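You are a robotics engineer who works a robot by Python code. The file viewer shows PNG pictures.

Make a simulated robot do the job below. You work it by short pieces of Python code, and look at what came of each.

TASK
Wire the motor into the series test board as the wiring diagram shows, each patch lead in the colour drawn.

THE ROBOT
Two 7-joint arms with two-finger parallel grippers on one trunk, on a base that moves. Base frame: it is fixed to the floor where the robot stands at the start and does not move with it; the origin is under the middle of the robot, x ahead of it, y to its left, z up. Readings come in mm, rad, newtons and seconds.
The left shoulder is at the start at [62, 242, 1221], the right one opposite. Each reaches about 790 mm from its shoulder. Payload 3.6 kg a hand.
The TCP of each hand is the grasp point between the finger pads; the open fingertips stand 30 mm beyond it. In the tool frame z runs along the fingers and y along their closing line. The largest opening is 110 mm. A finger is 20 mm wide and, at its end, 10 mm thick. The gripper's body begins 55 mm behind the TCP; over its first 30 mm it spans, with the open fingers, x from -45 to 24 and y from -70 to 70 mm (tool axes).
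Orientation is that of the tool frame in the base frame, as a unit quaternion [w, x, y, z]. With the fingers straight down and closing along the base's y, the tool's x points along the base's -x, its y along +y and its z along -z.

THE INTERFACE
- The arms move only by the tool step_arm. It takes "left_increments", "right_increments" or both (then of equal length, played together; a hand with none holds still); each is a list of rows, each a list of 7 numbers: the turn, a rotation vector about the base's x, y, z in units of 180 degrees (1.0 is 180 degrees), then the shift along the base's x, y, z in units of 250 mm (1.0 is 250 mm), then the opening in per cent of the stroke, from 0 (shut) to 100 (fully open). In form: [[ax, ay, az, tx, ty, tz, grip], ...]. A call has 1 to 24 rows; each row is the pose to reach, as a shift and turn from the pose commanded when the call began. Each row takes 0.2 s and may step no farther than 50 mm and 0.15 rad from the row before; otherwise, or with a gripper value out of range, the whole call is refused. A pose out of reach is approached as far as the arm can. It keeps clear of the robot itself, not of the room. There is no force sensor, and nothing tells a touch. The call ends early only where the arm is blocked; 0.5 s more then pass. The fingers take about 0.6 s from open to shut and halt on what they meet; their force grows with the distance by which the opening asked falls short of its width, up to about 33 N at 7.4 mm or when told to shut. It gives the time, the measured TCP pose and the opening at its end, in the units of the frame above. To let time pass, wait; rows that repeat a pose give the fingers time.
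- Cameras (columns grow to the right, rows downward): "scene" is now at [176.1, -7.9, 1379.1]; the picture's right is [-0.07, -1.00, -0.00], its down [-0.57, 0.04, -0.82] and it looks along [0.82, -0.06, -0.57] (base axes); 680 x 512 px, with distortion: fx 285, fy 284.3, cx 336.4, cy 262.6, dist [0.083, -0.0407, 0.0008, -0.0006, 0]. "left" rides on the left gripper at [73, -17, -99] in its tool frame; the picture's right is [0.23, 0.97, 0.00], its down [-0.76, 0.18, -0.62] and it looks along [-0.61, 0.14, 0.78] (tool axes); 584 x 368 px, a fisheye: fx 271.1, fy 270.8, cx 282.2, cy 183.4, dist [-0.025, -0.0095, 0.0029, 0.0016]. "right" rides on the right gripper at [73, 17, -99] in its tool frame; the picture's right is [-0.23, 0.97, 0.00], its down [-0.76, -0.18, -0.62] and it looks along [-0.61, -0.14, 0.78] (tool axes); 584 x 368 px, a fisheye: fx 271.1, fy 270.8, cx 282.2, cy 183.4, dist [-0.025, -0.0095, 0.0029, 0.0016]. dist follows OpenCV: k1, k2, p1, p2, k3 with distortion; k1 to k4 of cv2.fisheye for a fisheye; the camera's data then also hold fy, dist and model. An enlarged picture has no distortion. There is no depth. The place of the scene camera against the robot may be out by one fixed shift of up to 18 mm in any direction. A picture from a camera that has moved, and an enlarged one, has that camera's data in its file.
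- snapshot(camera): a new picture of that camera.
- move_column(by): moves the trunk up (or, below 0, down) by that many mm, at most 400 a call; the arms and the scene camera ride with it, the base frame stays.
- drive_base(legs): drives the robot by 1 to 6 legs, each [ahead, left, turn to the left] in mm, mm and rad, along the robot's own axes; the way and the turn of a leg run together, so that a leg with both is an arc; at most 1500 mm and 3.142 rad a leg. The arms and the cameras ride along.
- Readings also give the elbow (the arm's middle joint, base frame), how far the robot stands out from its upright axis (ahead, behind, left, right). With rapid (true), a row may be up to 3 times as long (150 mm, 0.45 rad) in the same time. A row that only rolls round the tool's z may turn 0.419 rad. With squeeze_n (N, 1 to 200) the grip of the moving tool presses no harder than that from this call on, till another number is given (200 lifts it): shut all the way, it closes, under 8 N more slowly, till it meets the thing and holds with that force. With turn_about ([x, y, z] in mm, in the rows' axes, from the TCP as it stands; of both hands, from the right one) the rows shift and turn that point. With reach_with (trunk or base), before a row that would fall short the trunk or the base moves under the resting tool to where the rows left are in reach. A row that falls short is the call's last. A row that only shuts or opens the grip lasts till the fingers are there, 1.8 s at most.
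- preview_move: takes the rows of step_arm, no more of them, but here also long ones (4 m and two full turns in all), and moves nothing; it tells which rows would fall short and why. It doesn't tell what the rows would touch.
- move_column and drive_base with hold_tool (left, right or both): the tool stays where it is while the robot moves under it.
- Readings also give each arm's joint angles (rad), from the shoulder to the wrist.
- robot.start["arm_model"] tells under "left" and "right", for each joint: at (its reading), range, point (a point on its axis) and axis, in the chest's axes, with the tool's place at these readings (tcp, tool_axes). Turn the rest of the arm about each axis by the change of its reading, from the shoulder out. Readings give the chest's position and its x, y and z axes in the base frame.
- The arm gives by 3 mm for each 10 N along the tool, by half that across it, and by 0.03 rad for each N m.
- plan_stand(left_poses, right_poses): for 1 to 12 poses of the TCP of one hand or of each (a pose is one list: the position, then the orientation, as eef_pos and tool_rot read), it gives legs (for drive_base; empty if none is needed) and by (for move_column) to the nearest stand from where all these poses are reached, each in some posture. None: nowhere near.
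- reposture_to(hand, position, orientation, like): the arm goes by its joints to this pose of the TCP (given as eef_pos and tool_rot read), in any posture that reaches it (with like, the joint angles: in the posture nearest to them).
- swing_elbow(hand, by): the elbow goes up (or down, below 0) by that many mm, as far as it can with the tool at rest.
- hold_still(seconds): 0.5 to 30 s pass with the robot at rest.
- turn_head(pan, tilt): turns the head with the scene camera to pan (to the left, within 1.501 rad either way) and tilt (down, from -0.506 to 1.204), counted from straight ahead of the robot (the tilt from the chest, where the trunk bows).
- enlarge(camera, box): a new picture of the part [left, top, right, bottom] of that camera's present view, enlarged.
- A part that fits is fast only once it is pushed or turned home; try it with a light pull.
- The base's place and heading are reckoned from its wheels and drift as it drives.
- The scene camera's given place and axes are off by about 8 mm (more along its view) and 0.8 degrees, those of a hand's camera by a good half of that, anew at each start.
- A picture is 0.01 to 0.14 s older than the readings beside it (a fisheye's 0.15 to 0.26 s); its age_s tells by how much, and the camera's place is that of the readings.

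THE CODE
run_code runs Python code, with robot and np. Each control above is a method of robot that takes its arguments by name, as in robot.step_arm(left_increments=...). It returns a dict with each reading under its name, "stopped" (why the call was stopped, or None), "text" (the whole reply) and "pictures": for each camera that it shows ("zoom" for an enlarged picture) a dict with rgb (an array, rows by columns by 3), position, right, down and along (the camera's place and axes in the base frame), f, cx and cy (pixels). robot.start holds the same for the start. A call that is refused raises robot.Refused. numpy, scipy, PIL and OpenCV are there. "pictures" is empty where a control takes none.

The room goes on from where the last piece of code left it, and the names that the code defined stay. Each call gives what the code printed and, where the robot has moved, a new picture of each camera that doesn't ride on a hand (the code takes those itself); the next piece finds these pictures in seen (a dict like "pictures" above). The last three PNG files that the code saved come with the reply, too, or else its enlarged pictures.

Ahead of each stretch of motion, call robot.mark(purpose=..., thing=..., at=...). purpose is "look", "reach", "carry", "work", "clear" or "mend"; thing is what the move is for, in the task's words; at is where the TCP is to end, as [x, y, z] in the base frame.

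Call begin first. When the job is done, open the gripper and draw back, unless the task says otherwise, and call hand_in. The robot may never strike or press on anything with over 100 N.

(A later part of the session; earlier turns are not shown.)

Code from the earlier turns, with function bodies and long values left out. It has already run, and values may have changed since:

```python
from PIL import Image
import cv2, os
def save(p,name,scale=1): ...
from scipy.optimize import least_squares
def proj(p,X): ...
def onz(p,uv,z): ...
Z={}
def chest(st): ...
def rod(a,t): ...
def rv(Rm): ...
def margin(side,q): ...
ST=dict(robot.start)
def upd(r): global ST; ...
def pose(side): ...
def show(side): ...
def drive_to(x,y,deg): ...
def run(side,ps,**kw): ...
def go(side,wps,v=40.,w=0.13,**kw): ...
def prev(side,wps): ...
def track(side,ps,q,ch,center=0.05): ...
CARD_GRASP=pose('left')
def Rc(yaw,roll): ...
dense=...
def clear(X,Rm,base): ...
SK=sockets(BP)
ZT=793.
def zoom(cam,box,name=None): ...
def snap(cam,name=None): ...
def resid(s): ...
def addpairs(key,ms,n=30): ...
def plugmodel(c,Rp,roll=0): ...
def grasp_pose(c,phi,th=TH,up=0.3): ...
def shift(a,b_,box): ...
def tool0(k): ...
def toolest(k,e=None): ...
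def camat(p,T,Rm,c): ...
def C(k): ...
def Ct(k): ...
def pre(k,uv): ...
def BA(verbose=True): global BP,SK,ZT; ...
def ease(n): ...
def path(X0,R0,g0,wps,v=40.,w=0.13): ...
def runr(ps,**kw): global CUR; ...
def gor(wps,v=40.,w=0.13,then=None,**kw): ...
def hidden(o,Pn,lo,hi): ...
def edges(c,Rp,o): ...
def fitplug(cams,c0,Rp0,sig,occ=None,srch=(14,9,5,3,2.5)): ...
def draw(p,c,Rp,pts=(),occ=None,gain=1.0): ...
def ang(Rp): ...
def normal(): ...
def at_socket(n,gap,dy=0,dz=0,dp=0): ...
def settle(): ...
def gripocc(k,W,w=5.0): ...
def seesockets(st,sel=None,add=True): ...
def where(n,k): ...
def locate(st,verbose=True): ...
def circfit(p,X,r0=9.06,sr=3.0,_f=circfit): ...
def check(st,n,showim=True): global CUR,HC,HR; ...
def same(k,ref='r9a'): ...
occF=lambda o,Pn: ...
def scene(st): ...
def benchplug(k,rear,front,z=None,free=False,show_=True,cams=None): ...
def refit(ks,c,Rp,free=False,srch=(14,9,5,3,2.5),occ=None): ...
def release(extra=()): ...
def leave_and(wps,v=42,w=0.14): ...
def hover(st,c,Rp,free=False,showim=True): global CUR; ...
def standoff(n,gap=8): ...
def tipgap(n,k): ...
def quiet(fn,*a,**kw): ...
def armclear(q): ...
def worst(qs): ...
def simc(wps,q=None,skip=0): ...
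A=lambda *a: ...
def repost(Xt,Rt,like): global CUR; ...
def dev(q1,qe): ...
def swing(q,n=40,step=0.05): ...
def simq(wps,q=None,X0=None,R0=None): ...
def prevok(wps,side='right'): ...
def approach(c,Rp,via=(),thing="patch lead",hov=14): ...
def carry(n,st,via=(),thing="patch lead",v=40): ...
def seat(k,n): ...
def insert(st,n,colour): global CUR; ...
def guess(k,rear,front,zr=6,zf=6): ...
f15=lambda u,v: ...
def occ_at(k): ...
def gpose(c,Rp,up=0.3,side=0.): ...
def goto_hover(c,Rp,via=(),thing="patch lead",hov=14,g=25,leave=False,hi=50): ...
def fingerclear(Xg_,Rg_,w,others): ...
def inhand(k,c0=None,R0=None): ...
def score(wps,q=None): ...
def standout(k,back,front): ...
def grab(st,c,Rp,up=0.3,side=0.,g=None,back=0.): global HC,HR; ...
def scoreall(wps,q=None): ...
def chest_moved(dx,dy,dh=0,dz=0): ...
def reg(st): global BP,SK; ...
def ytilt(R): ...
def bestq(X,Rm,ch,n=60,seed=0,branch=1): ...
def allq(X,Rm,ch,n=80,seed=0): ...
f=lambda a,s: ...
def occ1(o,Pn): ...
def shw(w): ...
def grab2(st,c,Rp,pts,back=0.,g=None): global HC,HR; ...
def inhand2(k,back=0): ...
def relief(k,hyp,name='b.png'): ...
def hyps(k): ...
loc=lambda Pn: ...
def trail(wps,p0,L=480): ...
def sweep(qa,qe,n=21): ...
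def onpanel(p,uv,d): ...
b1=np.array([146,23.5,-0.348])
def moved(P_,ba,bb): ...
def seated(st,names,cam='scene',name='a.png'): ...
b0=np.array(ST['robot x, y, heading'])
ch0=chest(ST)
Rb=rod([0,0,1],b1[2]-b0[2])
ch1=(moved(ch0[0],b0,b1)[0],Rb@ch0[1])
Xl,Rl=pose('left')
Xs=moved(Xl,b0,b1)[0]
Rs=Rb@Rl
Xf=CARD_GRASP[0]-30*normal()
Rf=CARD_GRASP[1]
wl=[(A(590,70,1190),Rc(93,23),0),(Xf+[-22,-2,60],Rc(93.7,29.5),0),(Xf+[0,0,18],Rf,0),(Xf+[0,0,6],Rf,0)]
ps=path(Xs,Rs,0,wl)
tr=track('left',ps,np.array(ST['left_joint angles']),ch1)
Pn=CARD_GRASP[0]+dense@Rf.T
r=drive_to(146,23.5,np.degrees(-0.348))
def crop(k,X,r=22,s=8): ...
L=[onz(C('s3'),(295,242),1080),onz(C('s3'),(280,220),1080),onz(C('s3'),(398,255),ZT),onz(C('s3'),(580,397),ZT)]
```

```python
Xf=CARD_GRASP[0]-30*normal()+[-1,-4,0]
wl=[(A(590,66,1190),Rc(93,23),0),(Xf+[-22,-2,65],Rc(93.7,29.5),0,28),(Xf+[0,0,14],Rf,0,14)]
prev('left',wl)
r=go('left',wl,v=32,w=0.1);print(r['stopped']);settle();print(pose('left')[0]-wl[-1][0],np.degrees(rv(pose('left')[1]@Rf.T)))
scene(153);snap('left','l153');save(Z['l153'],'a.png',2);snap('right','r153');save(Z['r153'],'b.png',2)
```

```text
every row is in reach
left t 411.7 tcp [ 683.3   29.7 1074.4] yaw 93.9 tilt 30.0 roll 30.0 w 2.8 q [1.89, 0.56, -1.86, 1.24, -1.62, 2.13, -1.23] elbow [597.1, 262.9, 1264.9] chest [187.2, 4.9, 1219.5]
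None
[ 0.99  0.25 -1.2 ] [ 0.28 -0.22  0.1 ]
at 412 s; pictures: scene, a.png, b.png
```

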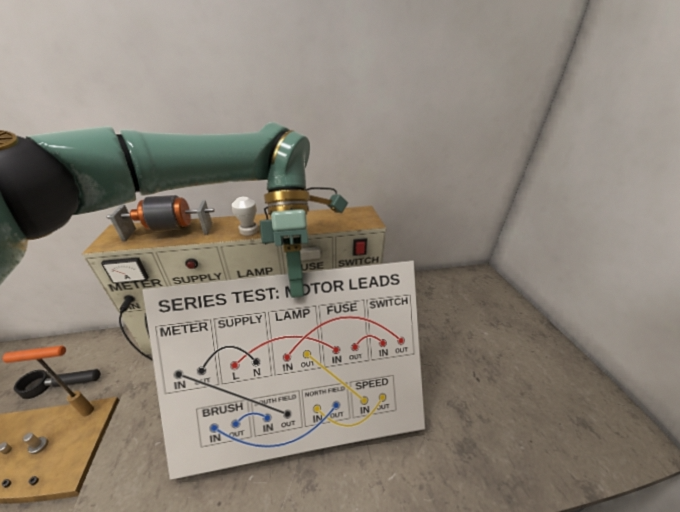

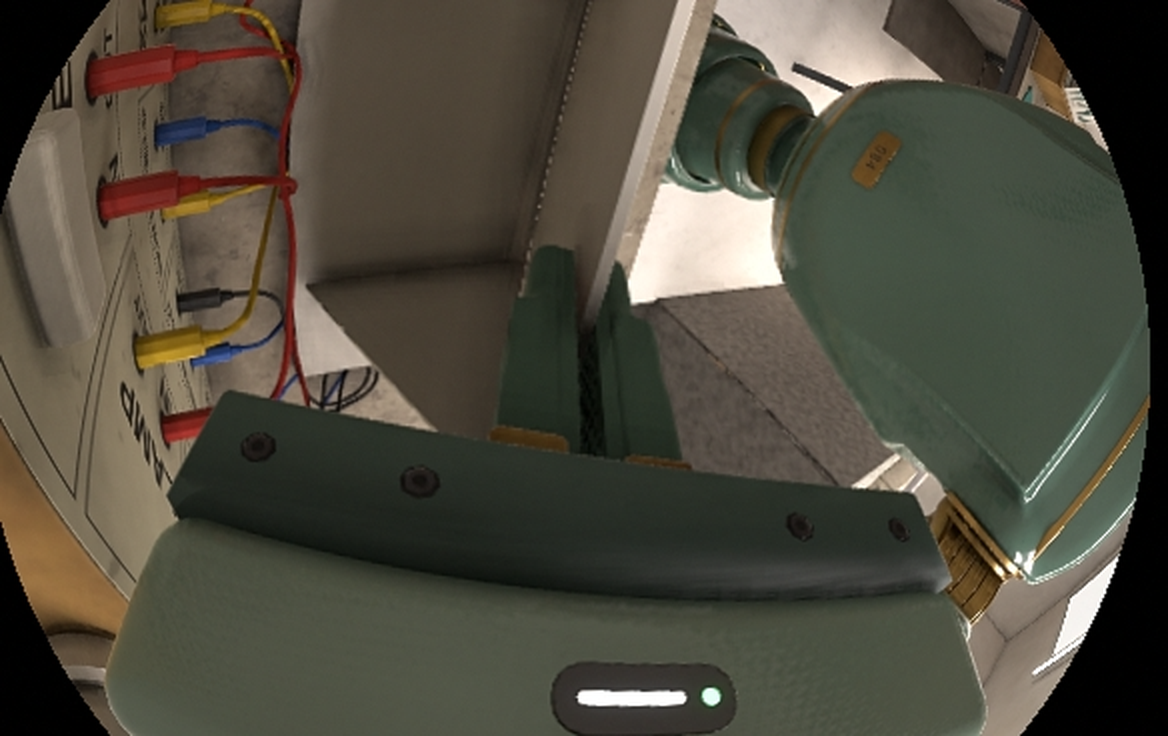

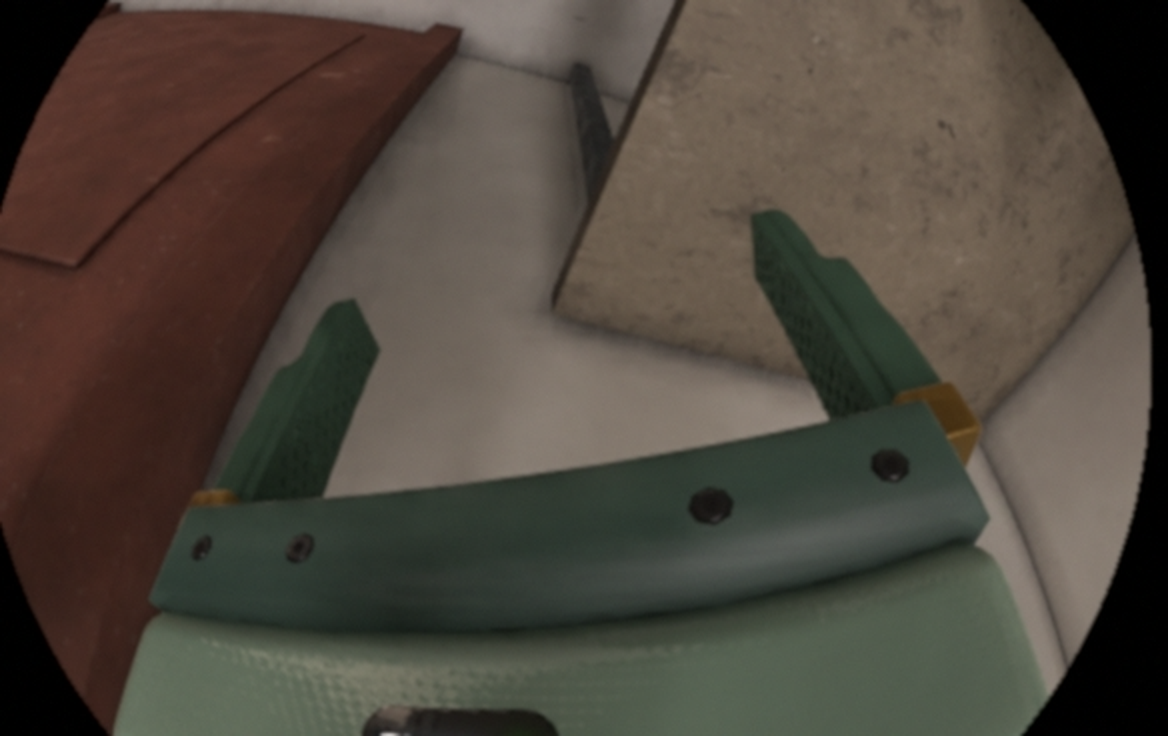

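```python
Xl,Rl=pose('left');X0=Xl.copy()
r=run('left',[(Xl-[0,0,d],Rl,0) for d in (3,5.5,7,7)]);print(r['stopped'],'lag',pose('left')[0]-(X0-[0,0,7]),np.degrees(rv(pose('left')[1]@Rl.T)),'above original',pose('left')[0][2]-CARD_GRASP[0][2])
snap('left','l154');save(Z['l154'],'a.png',2)
```

```text
left t 413.1 tcp [ 683.1   28.  1069. ] yaw 93.8 tilt 29.8 roll 29.8 w 2.8 q [1.88, 0.56, -1.86, 1.24, -1.62, 2.11, -1.22] elbow [599.4, 260.4, 1260.4] chest [187.0, 4.9, 1219.5]
None lag [ 0.  -1.7  1.6] [-0.01 -0.18 -0.08] above original 7.400000000000091
at 413 s; pictures: scene, a.png
```

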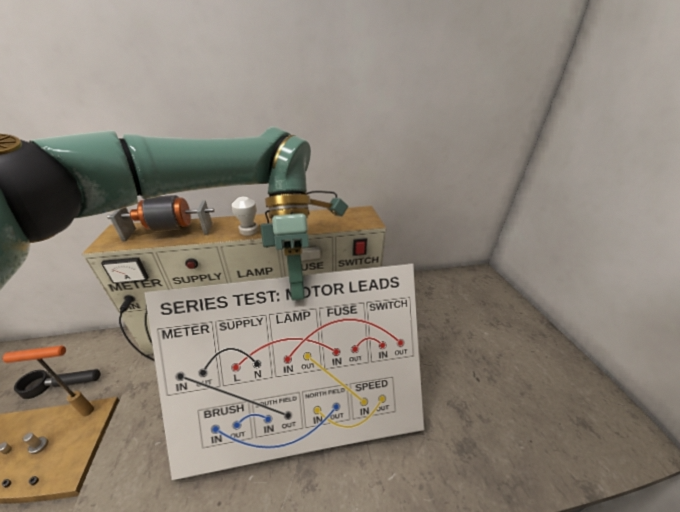

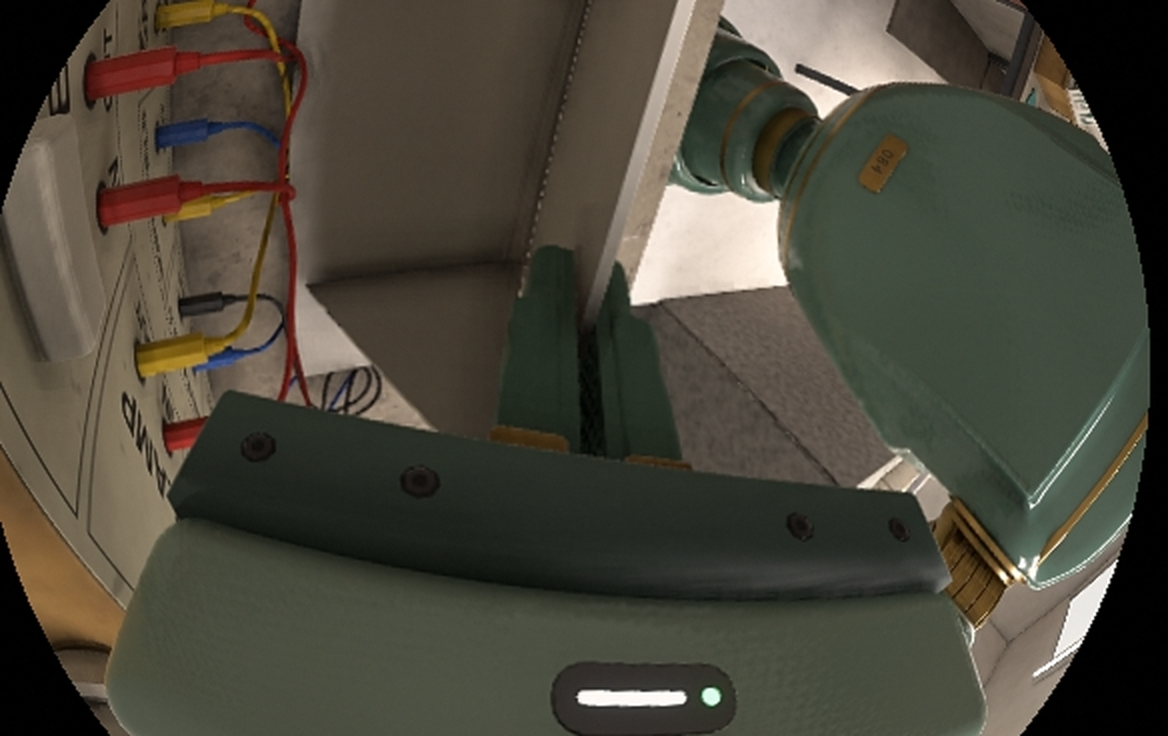

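```python
Xl,Rl=pose('left')
robot.mark(purpose='clear',thing='wiring diagram card',at=[520,250,1200])
r=run('left',[(Xl,Rl,6),(Xl,Rl,18),(Xl,Rl,40)]);settle()
scene(155);snap('left','l155');save(Z['l155'],'a.png',2)
```

```text
left t 414.8 tcp [ 682.9   29.  1067.9] yaw 93.7 tilt 30.2 roll 30.2 w 44.7 q [1.88, 0.56, -1.86, 1.24, -1.62, 2.11, -1.23] elbow [598.7, 261.5, 1259.4] chest [187.4, 5.1, 1219.5]
at 415 s; pictures: scene, a.png
```

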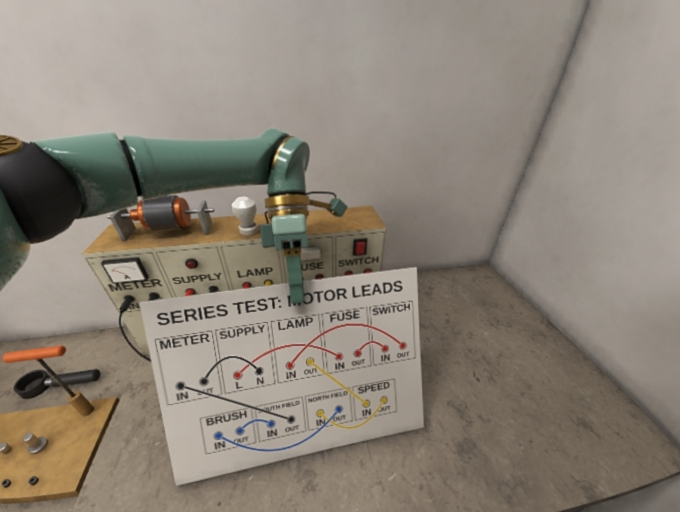

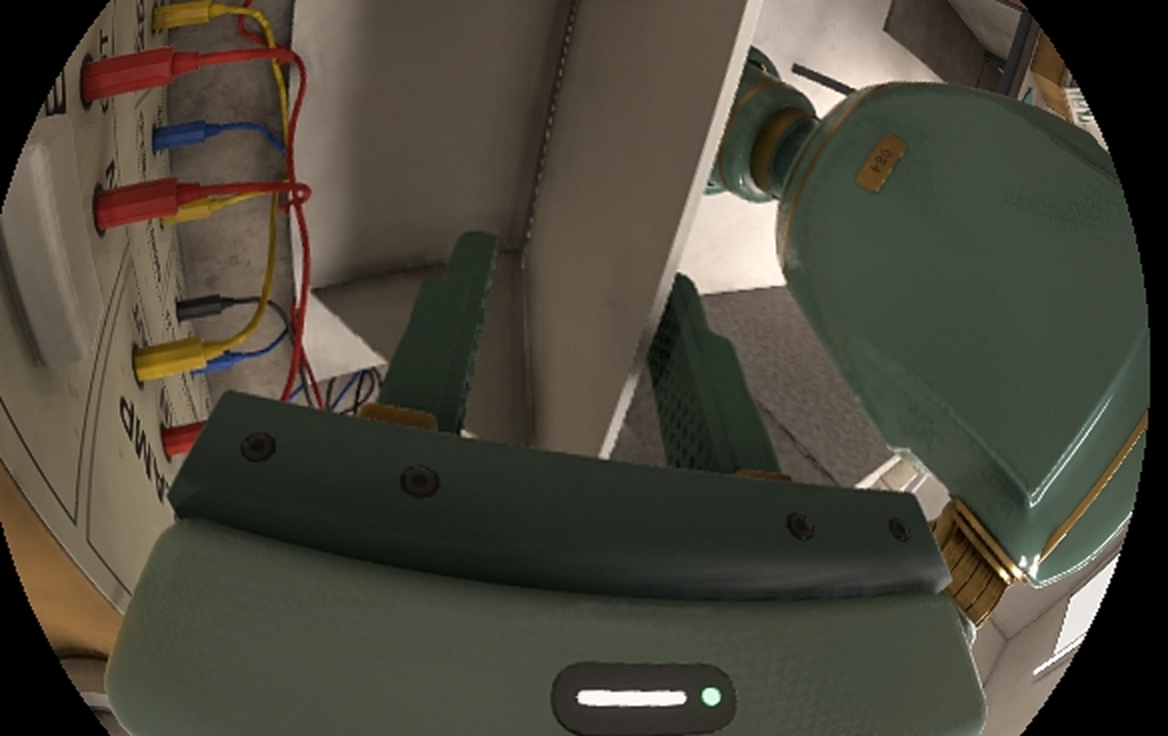

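```python
zoom('scene',[120,250,450,498],'s155c');save(Z['s155c'],'a.png',2)
zoom('left',[290,110,400,220],'l155z');save(Z['l155z'],'b.png')
```

```text
at 415 s; pictures: a.png, b.png
```

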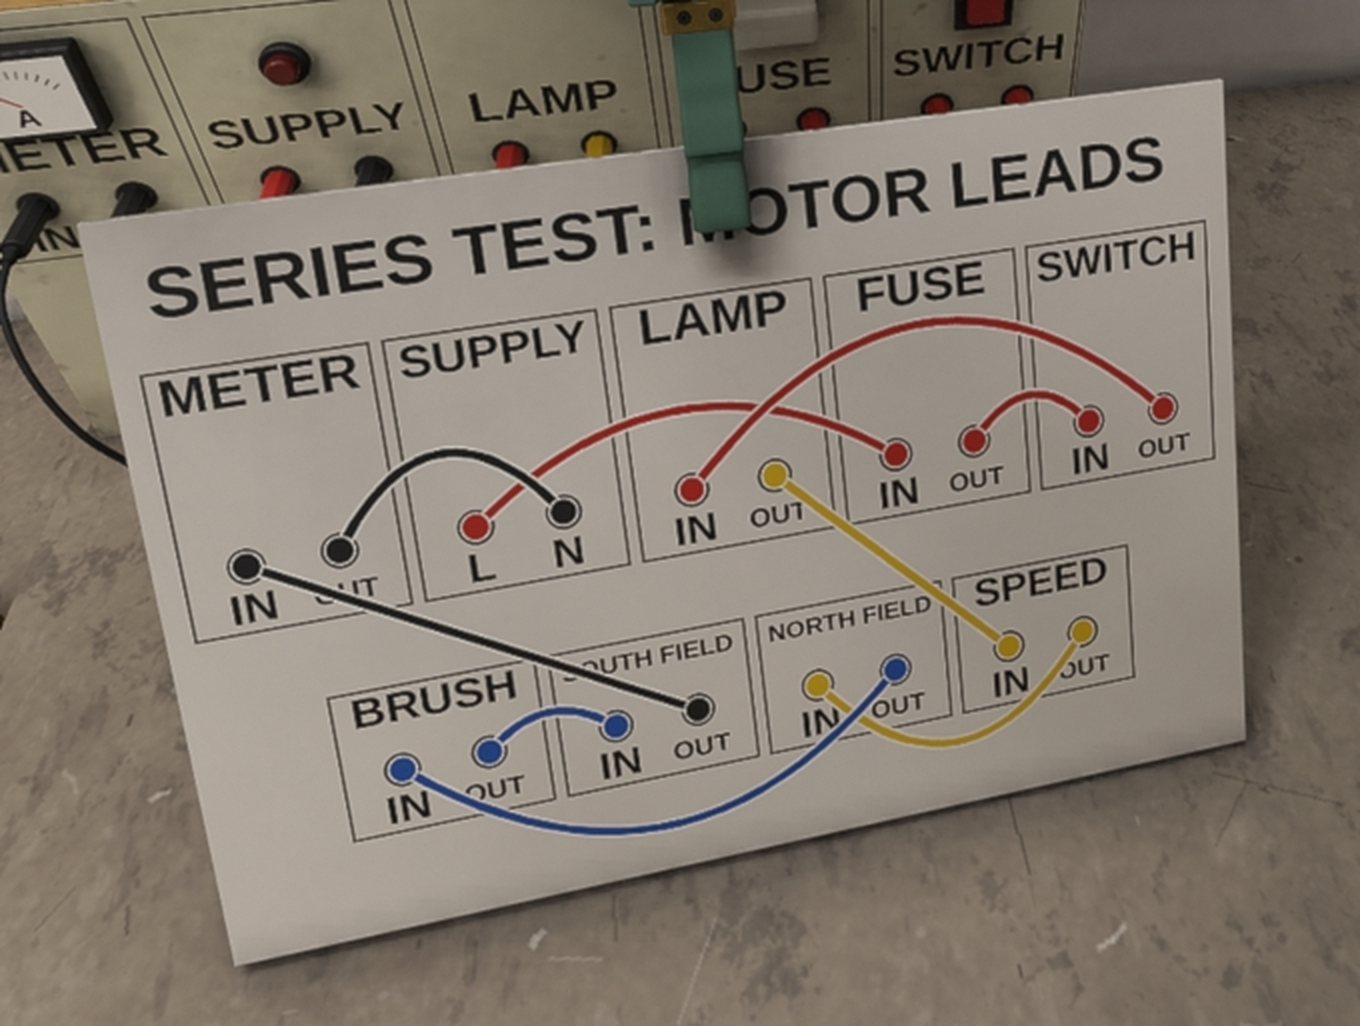

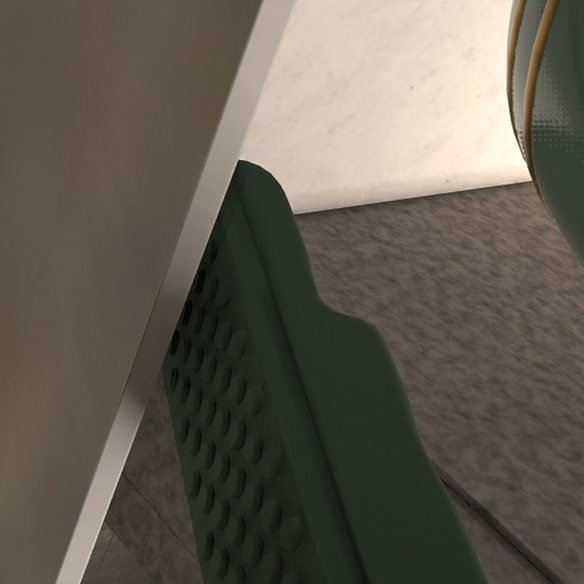

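```python
def cardpose(k,px,W=420,H=297):
    p=C(k);px=(np.array(px,float)+.5)/2-.5
    M=np.array([[0,W/2,H],[0,-W/2,H],[0,-W/2,0],[0,W/2,0]],float)
    def pts(x): return x[:3]+M@(rod([0,0,1],x[3])@rod([1,0,0],x[5])@rod([0,1,0],x[4])).T
    r=least_squares(lambda x:np.concatenate([proj(p,X)-u for X,u in zip(pts(x),px)]),[560,30,800,.08,.52,0],x_scale=[1,1,1,.005,.005,.005])
    print(k,'bottom centre',r.x[:3].round(1),'yaw,lean,roll',np.degrees(r.x[3:]).round(1),'rms',np.sqrt(np.mean(r.fun**2)).round(2));return pts(r.x)
P0=cardpose('s0card',[(61,135),(1255,51),(1296,836),(158,979)]);P1=cardpose('s155c',[(79,223),(1222,78),(1245,740),(235,965)])
print(P0.round(),P1.round());d=P1-P0;print(d.round(1),np.linalg.norm(d,axis=1).round(1),'centre',d.mean(0).round(1))
Xl,Rl=pose('left');print('top edge in the tool',(Rl.T@(P1[:2].mean(0)-Xl)).round(1))
# drift between the two pictures by the board's corner
for k,u in (('s0board',None),): save(Z[k],'a.png')
```

```text
s0card bottom centre [565.3  35.5 807.7] yaw,lean,roll [ 4.7 30.4  0.1] rms 1.01
s155c bottom centre [536.   23.3 808.4] yaw,lean,roll [ 5.8 26.3  0.3] rms 0.88
[[ 698.  257. 1064.]
 [ 732. -162. 1063.]
 [ 582. -174.  807.]
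 [ 548.  245.  808.]] [[ 646.  244. 1075.]
 [ 689. -173. 1074.]
 [ 557. -186.  807.]
 [ 515.  232.  809.]]
[[-52.1 -12.2  11.2]
 [-43.8 -11.4  10.2]
 [-25.1 -11.8   0.2]
 [-33.4 -12.6   1.2]] [54.7 46.4 27.8 35.7] centre [-38.6 -12.    5.7]
top edge in the tool [-7.5 16.5  1.7]
at 415 s; pictures: a.png
```

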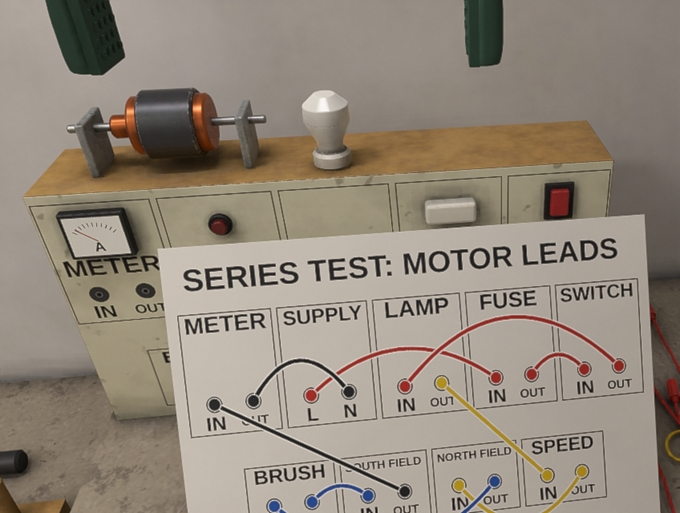

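```python
Xl,Rl=pose('left');p0=Z['l155'];Tc=Rl.T@(p0['position']-Xl);Ac=np.array([Rl.T@p0[a] for a in('right','down','along')])
def pix(X_,R_,P_):
    v=Ac@(R_.T@(P_-(X_+R_@Tc)));th=np.arctan2(np.hypot(*v[:2]),v[2]);return (np.array([282.2,183.4])+271*th*(1-.025*th**2)*v[:2]/np.hypot(*v[:2])).round()
for ax,ay in ((0,0),(-15,0),(-20,-15),(-20,-25),(15,0)):
    R_=rod([1,0,0],np.radians(ax))@rod([0,1,0],np.radians(ay))@Rl;X_=Xl+[-5,0,85]
    print(ax,ay,(X_+R_@Tc).round(),{n:pix(X_,R_,SK[n]-15*normal()).tolist() for n in('WO','PO','PI','NFO','SFI','BI')})
```

```text
0 0 [ 747.  -38. 1230.] {'WO': [89.0, -85.0], 'PO': [95.0, -23.0], 'PI': [92.0, 9.0], 'NFO': [91.0, 57.0], 'SFI': [101.0, 153.0], 'BI': [113.0, 203.0]}
-15 0 [ 747.  -16. 1245.] {'WO': [80.0, -30.0], 'PO': [87.0, 35.0], 'PI': [87.0, 67.0], 'NFO': [89.0, 114.0], 'SFI': [107.0, 211.0], 'BI': [123.0, 263.0]}
-20 -15 [ 725.   -2. 1263.] {'WO': [135.0, -13.0], 'PO': [143.0, 49.0], 'PI': [140.0, 78.0], 'NFO': [139.0, 122.0], 'SFI': [144.0, 217.0], 'BI': [152.0, 270.0]}
-20 -25 [ 708.   -0. 1269.] {'WO': [172.0, -10.0], 'PO': [180.0, 50.0], 'PI': [176.0, 78.0], 'NFO': [171.0, 120.0], 'SFI': [167.0, 212.0], 'BI': [169.0, 265.0]}
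15 0 [ 747.  -56. 1210.] {'WO': [103.0, -143.0], 'PO': [108.0, -83.0], 'PI': [102.0, -50.0], 'NFO': [97.0, -1.0], 'SFI': [100.0, 94.0], 'BI': [108.0, 143.0]}
at 415 s; pictures: none, as the robot has not moved
```

```python
R_=rod([1,0,0],np.radians(-20))@rod([0,1,0],np.radians(-15))@Rl
wl=[(Xl+[-3,0,50],Rl,40,20),(Xl+[-8,5,100],R_,70)]
wp=[(A(500,270,1220),Rc(95,8),100)]
prev('left',wl+wp)
r=go('left',wl,v=32,w=0.13);print(r['stopped']);settle()
scene(156);snap('left','l156');save(Z['l156'],'a.png',2)
ims=[]
for i,n in enumerate(('PO','NFO','SFI')):
    u=pix(*pose('left'),SK[n]-15*normal());l=np.clip(u-45,0,[584-90,368-90]);ims.append(zoom('left',[*l,*(l+90)])['rgb'])
Image.fromarray(np.hstack(ims)).save('b.png')
```

```text
every row is in reach
left t 417.4 tcp [ 674.9   33.2 1169.1] yaw 87.8 tilt 26.8 roll 15.5 w 79.5 q [1.97, 0.83, -1.6, 1.57, -1.56, 1.84, -1.0] elbow [572.6, 342.5, 1280.9] chest [187.5, 5.1, 1219.5]
None
at 418 s; pictures: scene, a.png, b.png
```

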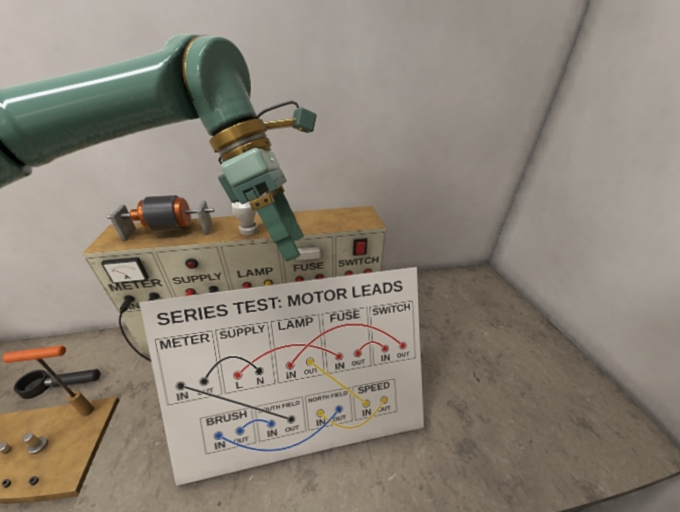

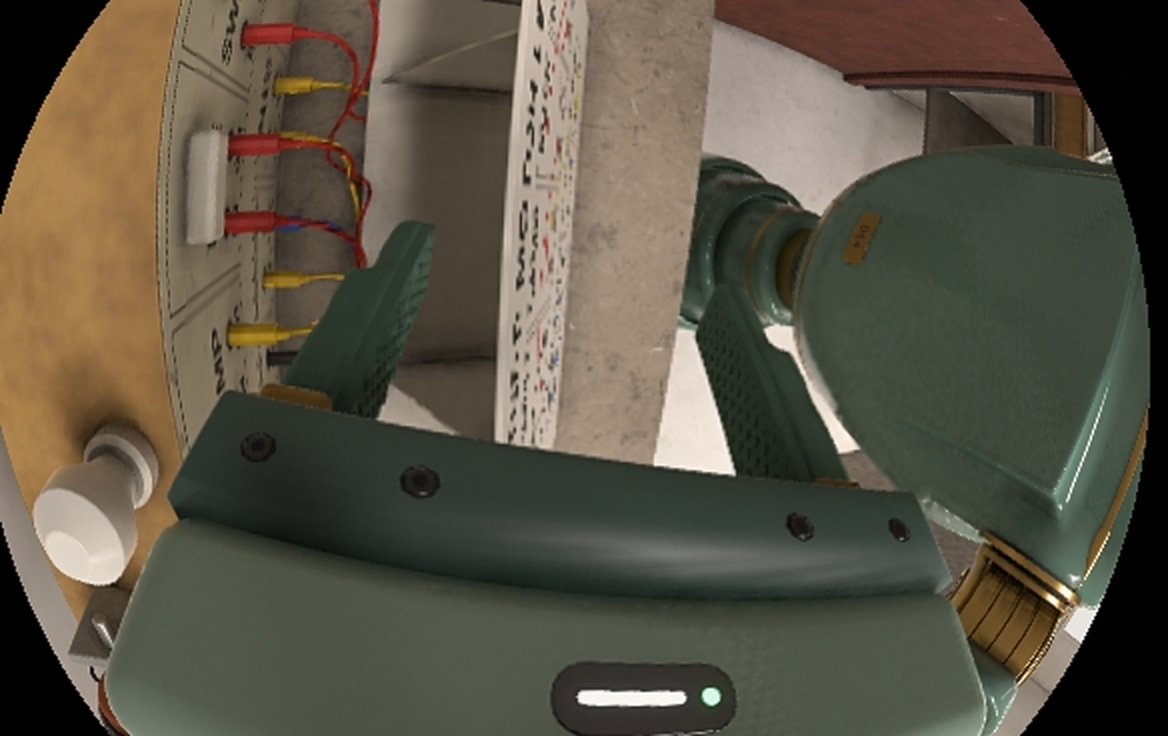

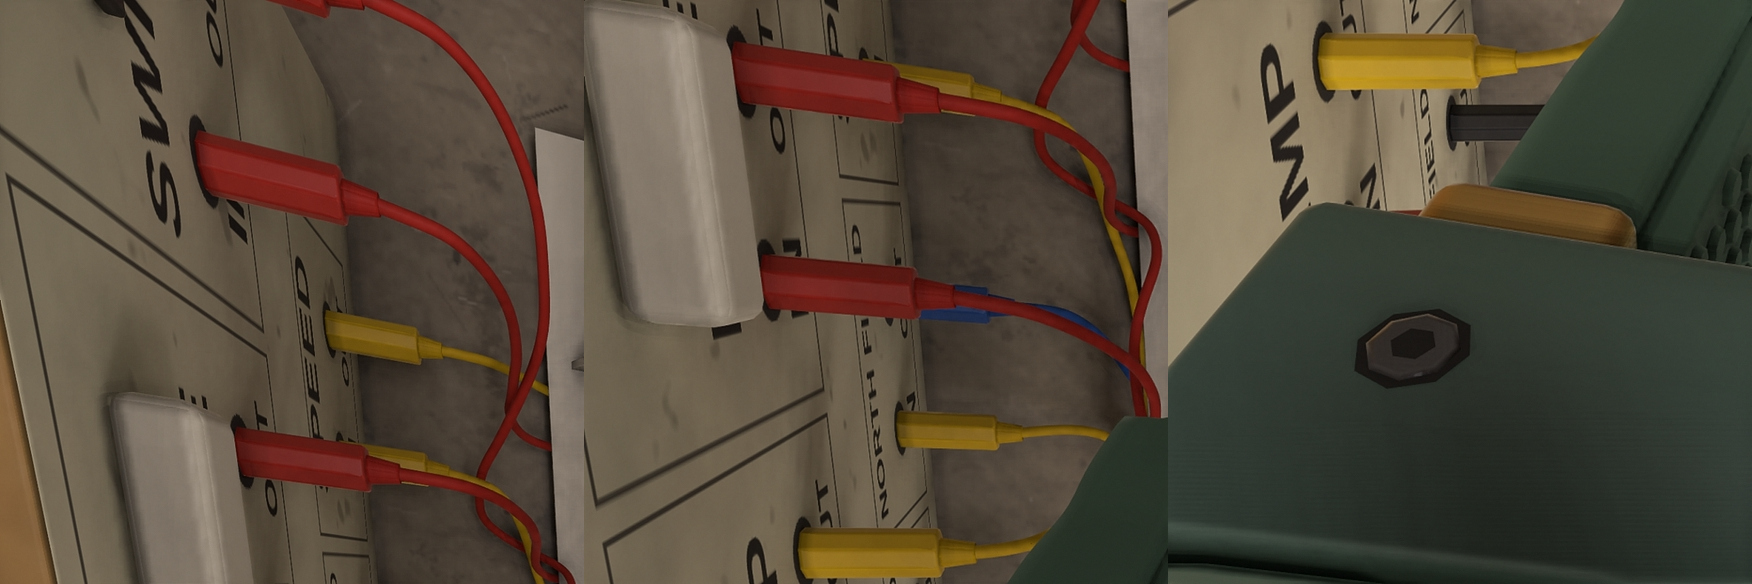

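```python
wp=[(A(560,230,1230),Rc(93,20),100)]
prev('left',wp)
r=go('left',wp,v=40,w=0.13);print(r['stopped']);settle()
scene(157);snap('left','l157');save(Z['l157'],'a.png',2)
ims=[]
for n in ('BO','MO'):
    u=pix(*pose('left'),SK[n]-15*normal());l=np.clip(u-55,0,[584-110,368-110]);ims.append(zoom('left',[*l,*(l+110)])['rgb'])
Image.fromarray(np.hstack(ims)).save('b.png')
zoom('scene',[80,190,450,498],'s157c');save(Z['s157c'],'c.png',2);print(ST['left_width'],ST['right_width'])
```

```text
every row is in reach
left t 420.1 tcp [ 559.   230.9 1230.5] yaw 93.1 tilt 19.8 roll 19.8 w 109.7 q [2.56, 1.24, -1.94, 1.95, -1.95, 2.71, -1.45] elbow [474.6, 461.9, 1307.9] chest [187.4, 5.1, 1219.5]
None
109.7 110.3
at 421 s; pictures: scene, a.png, b.png, c.png
```

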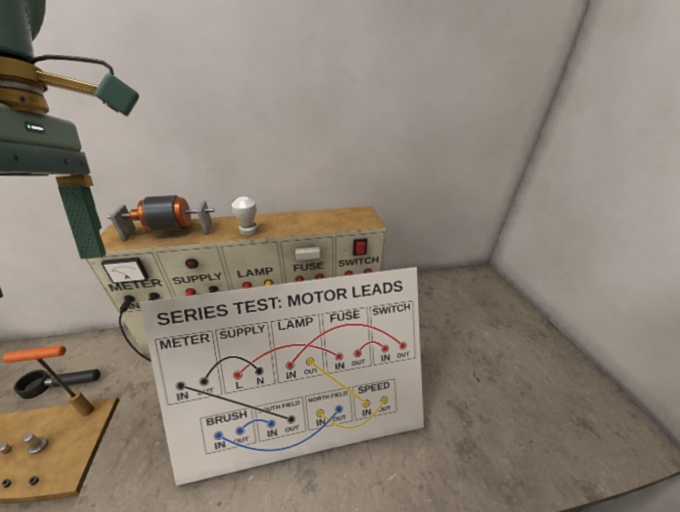

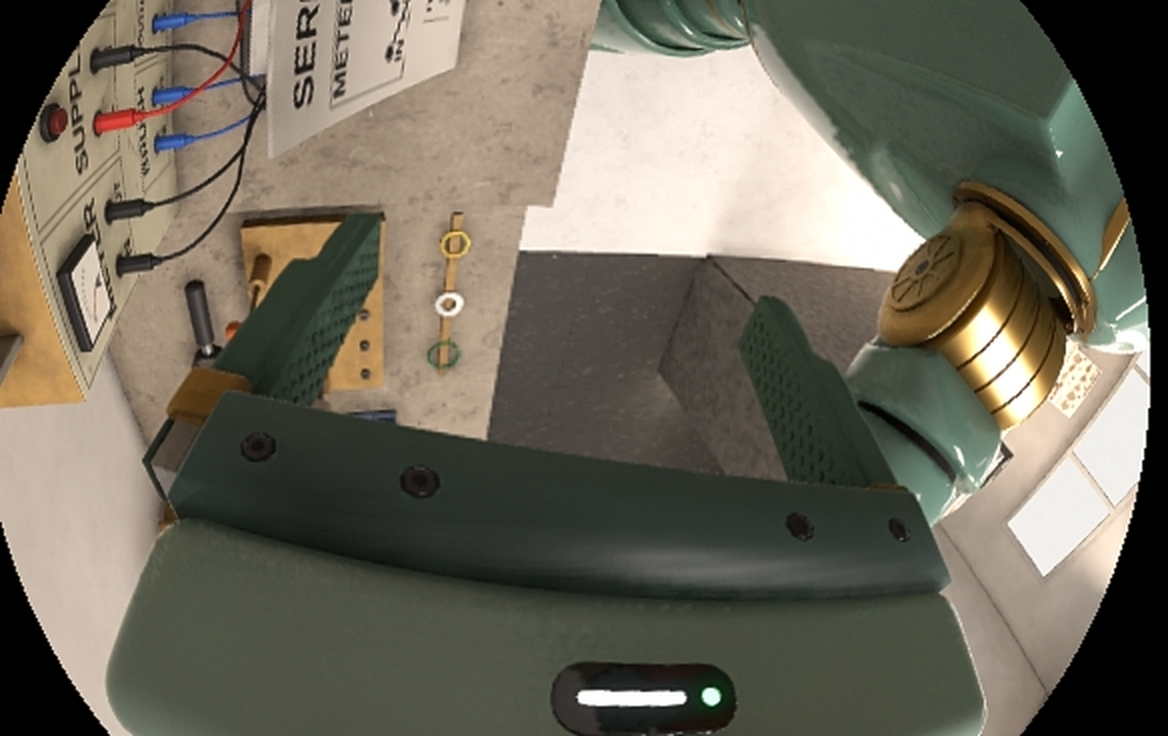

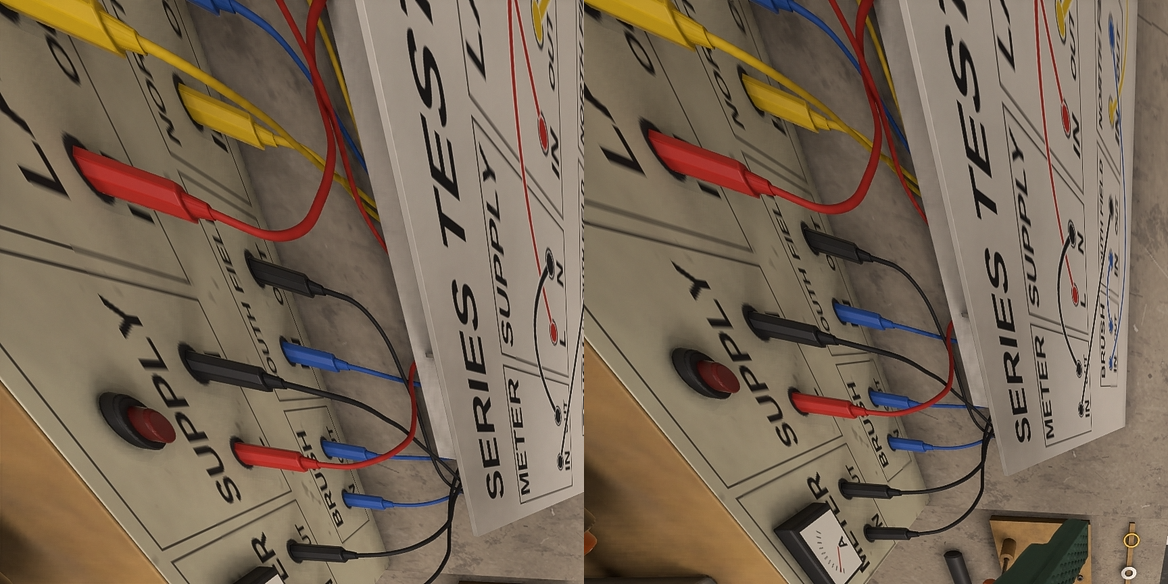

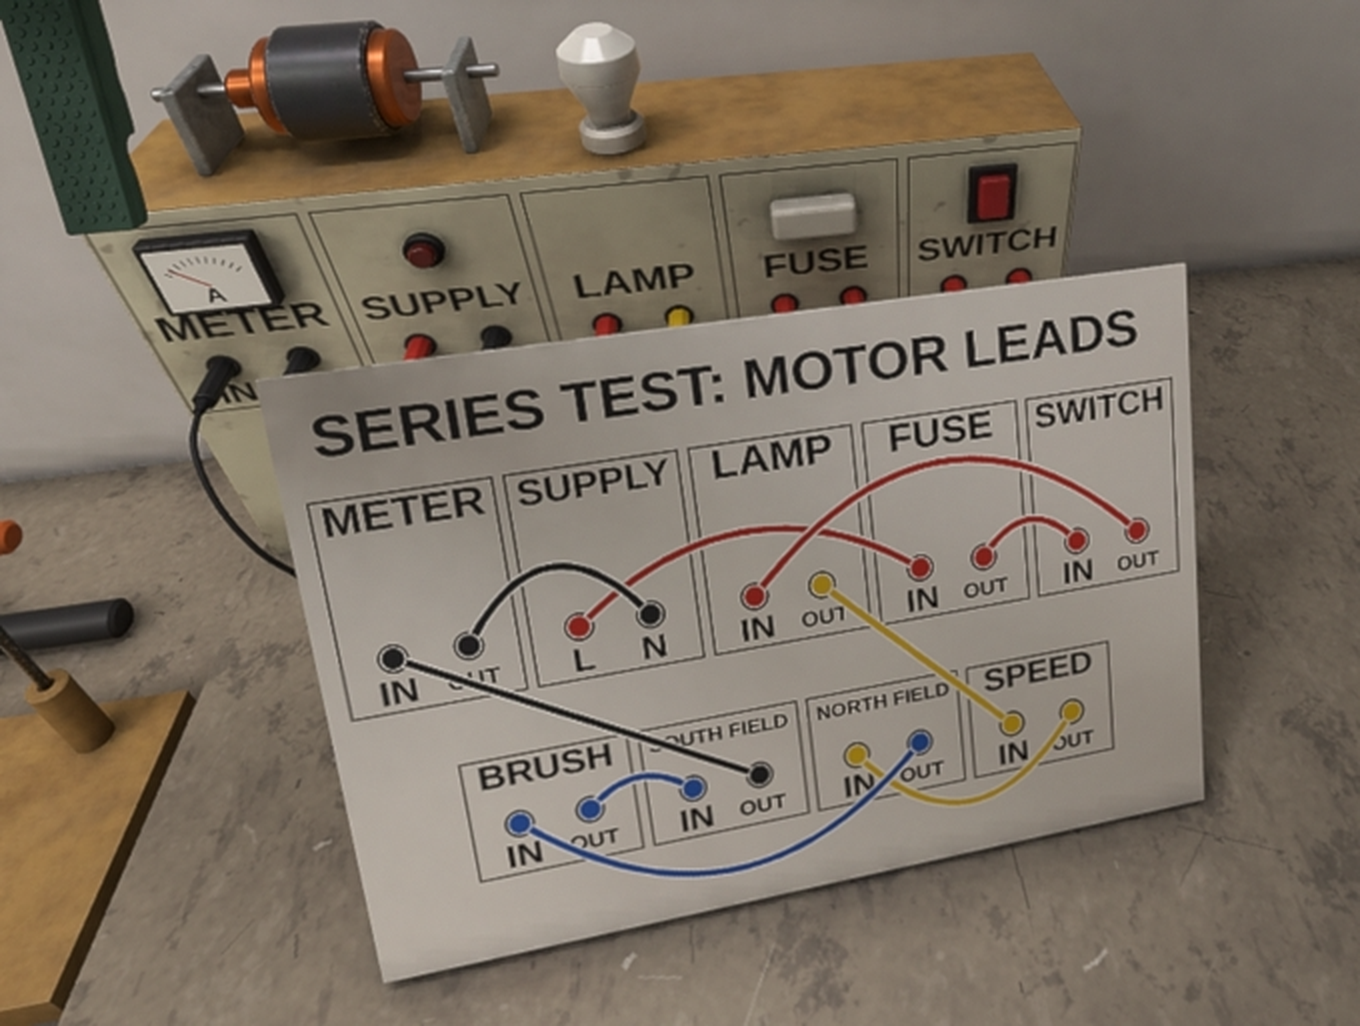

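Request:
hand_in()

```text
Handed in.
```

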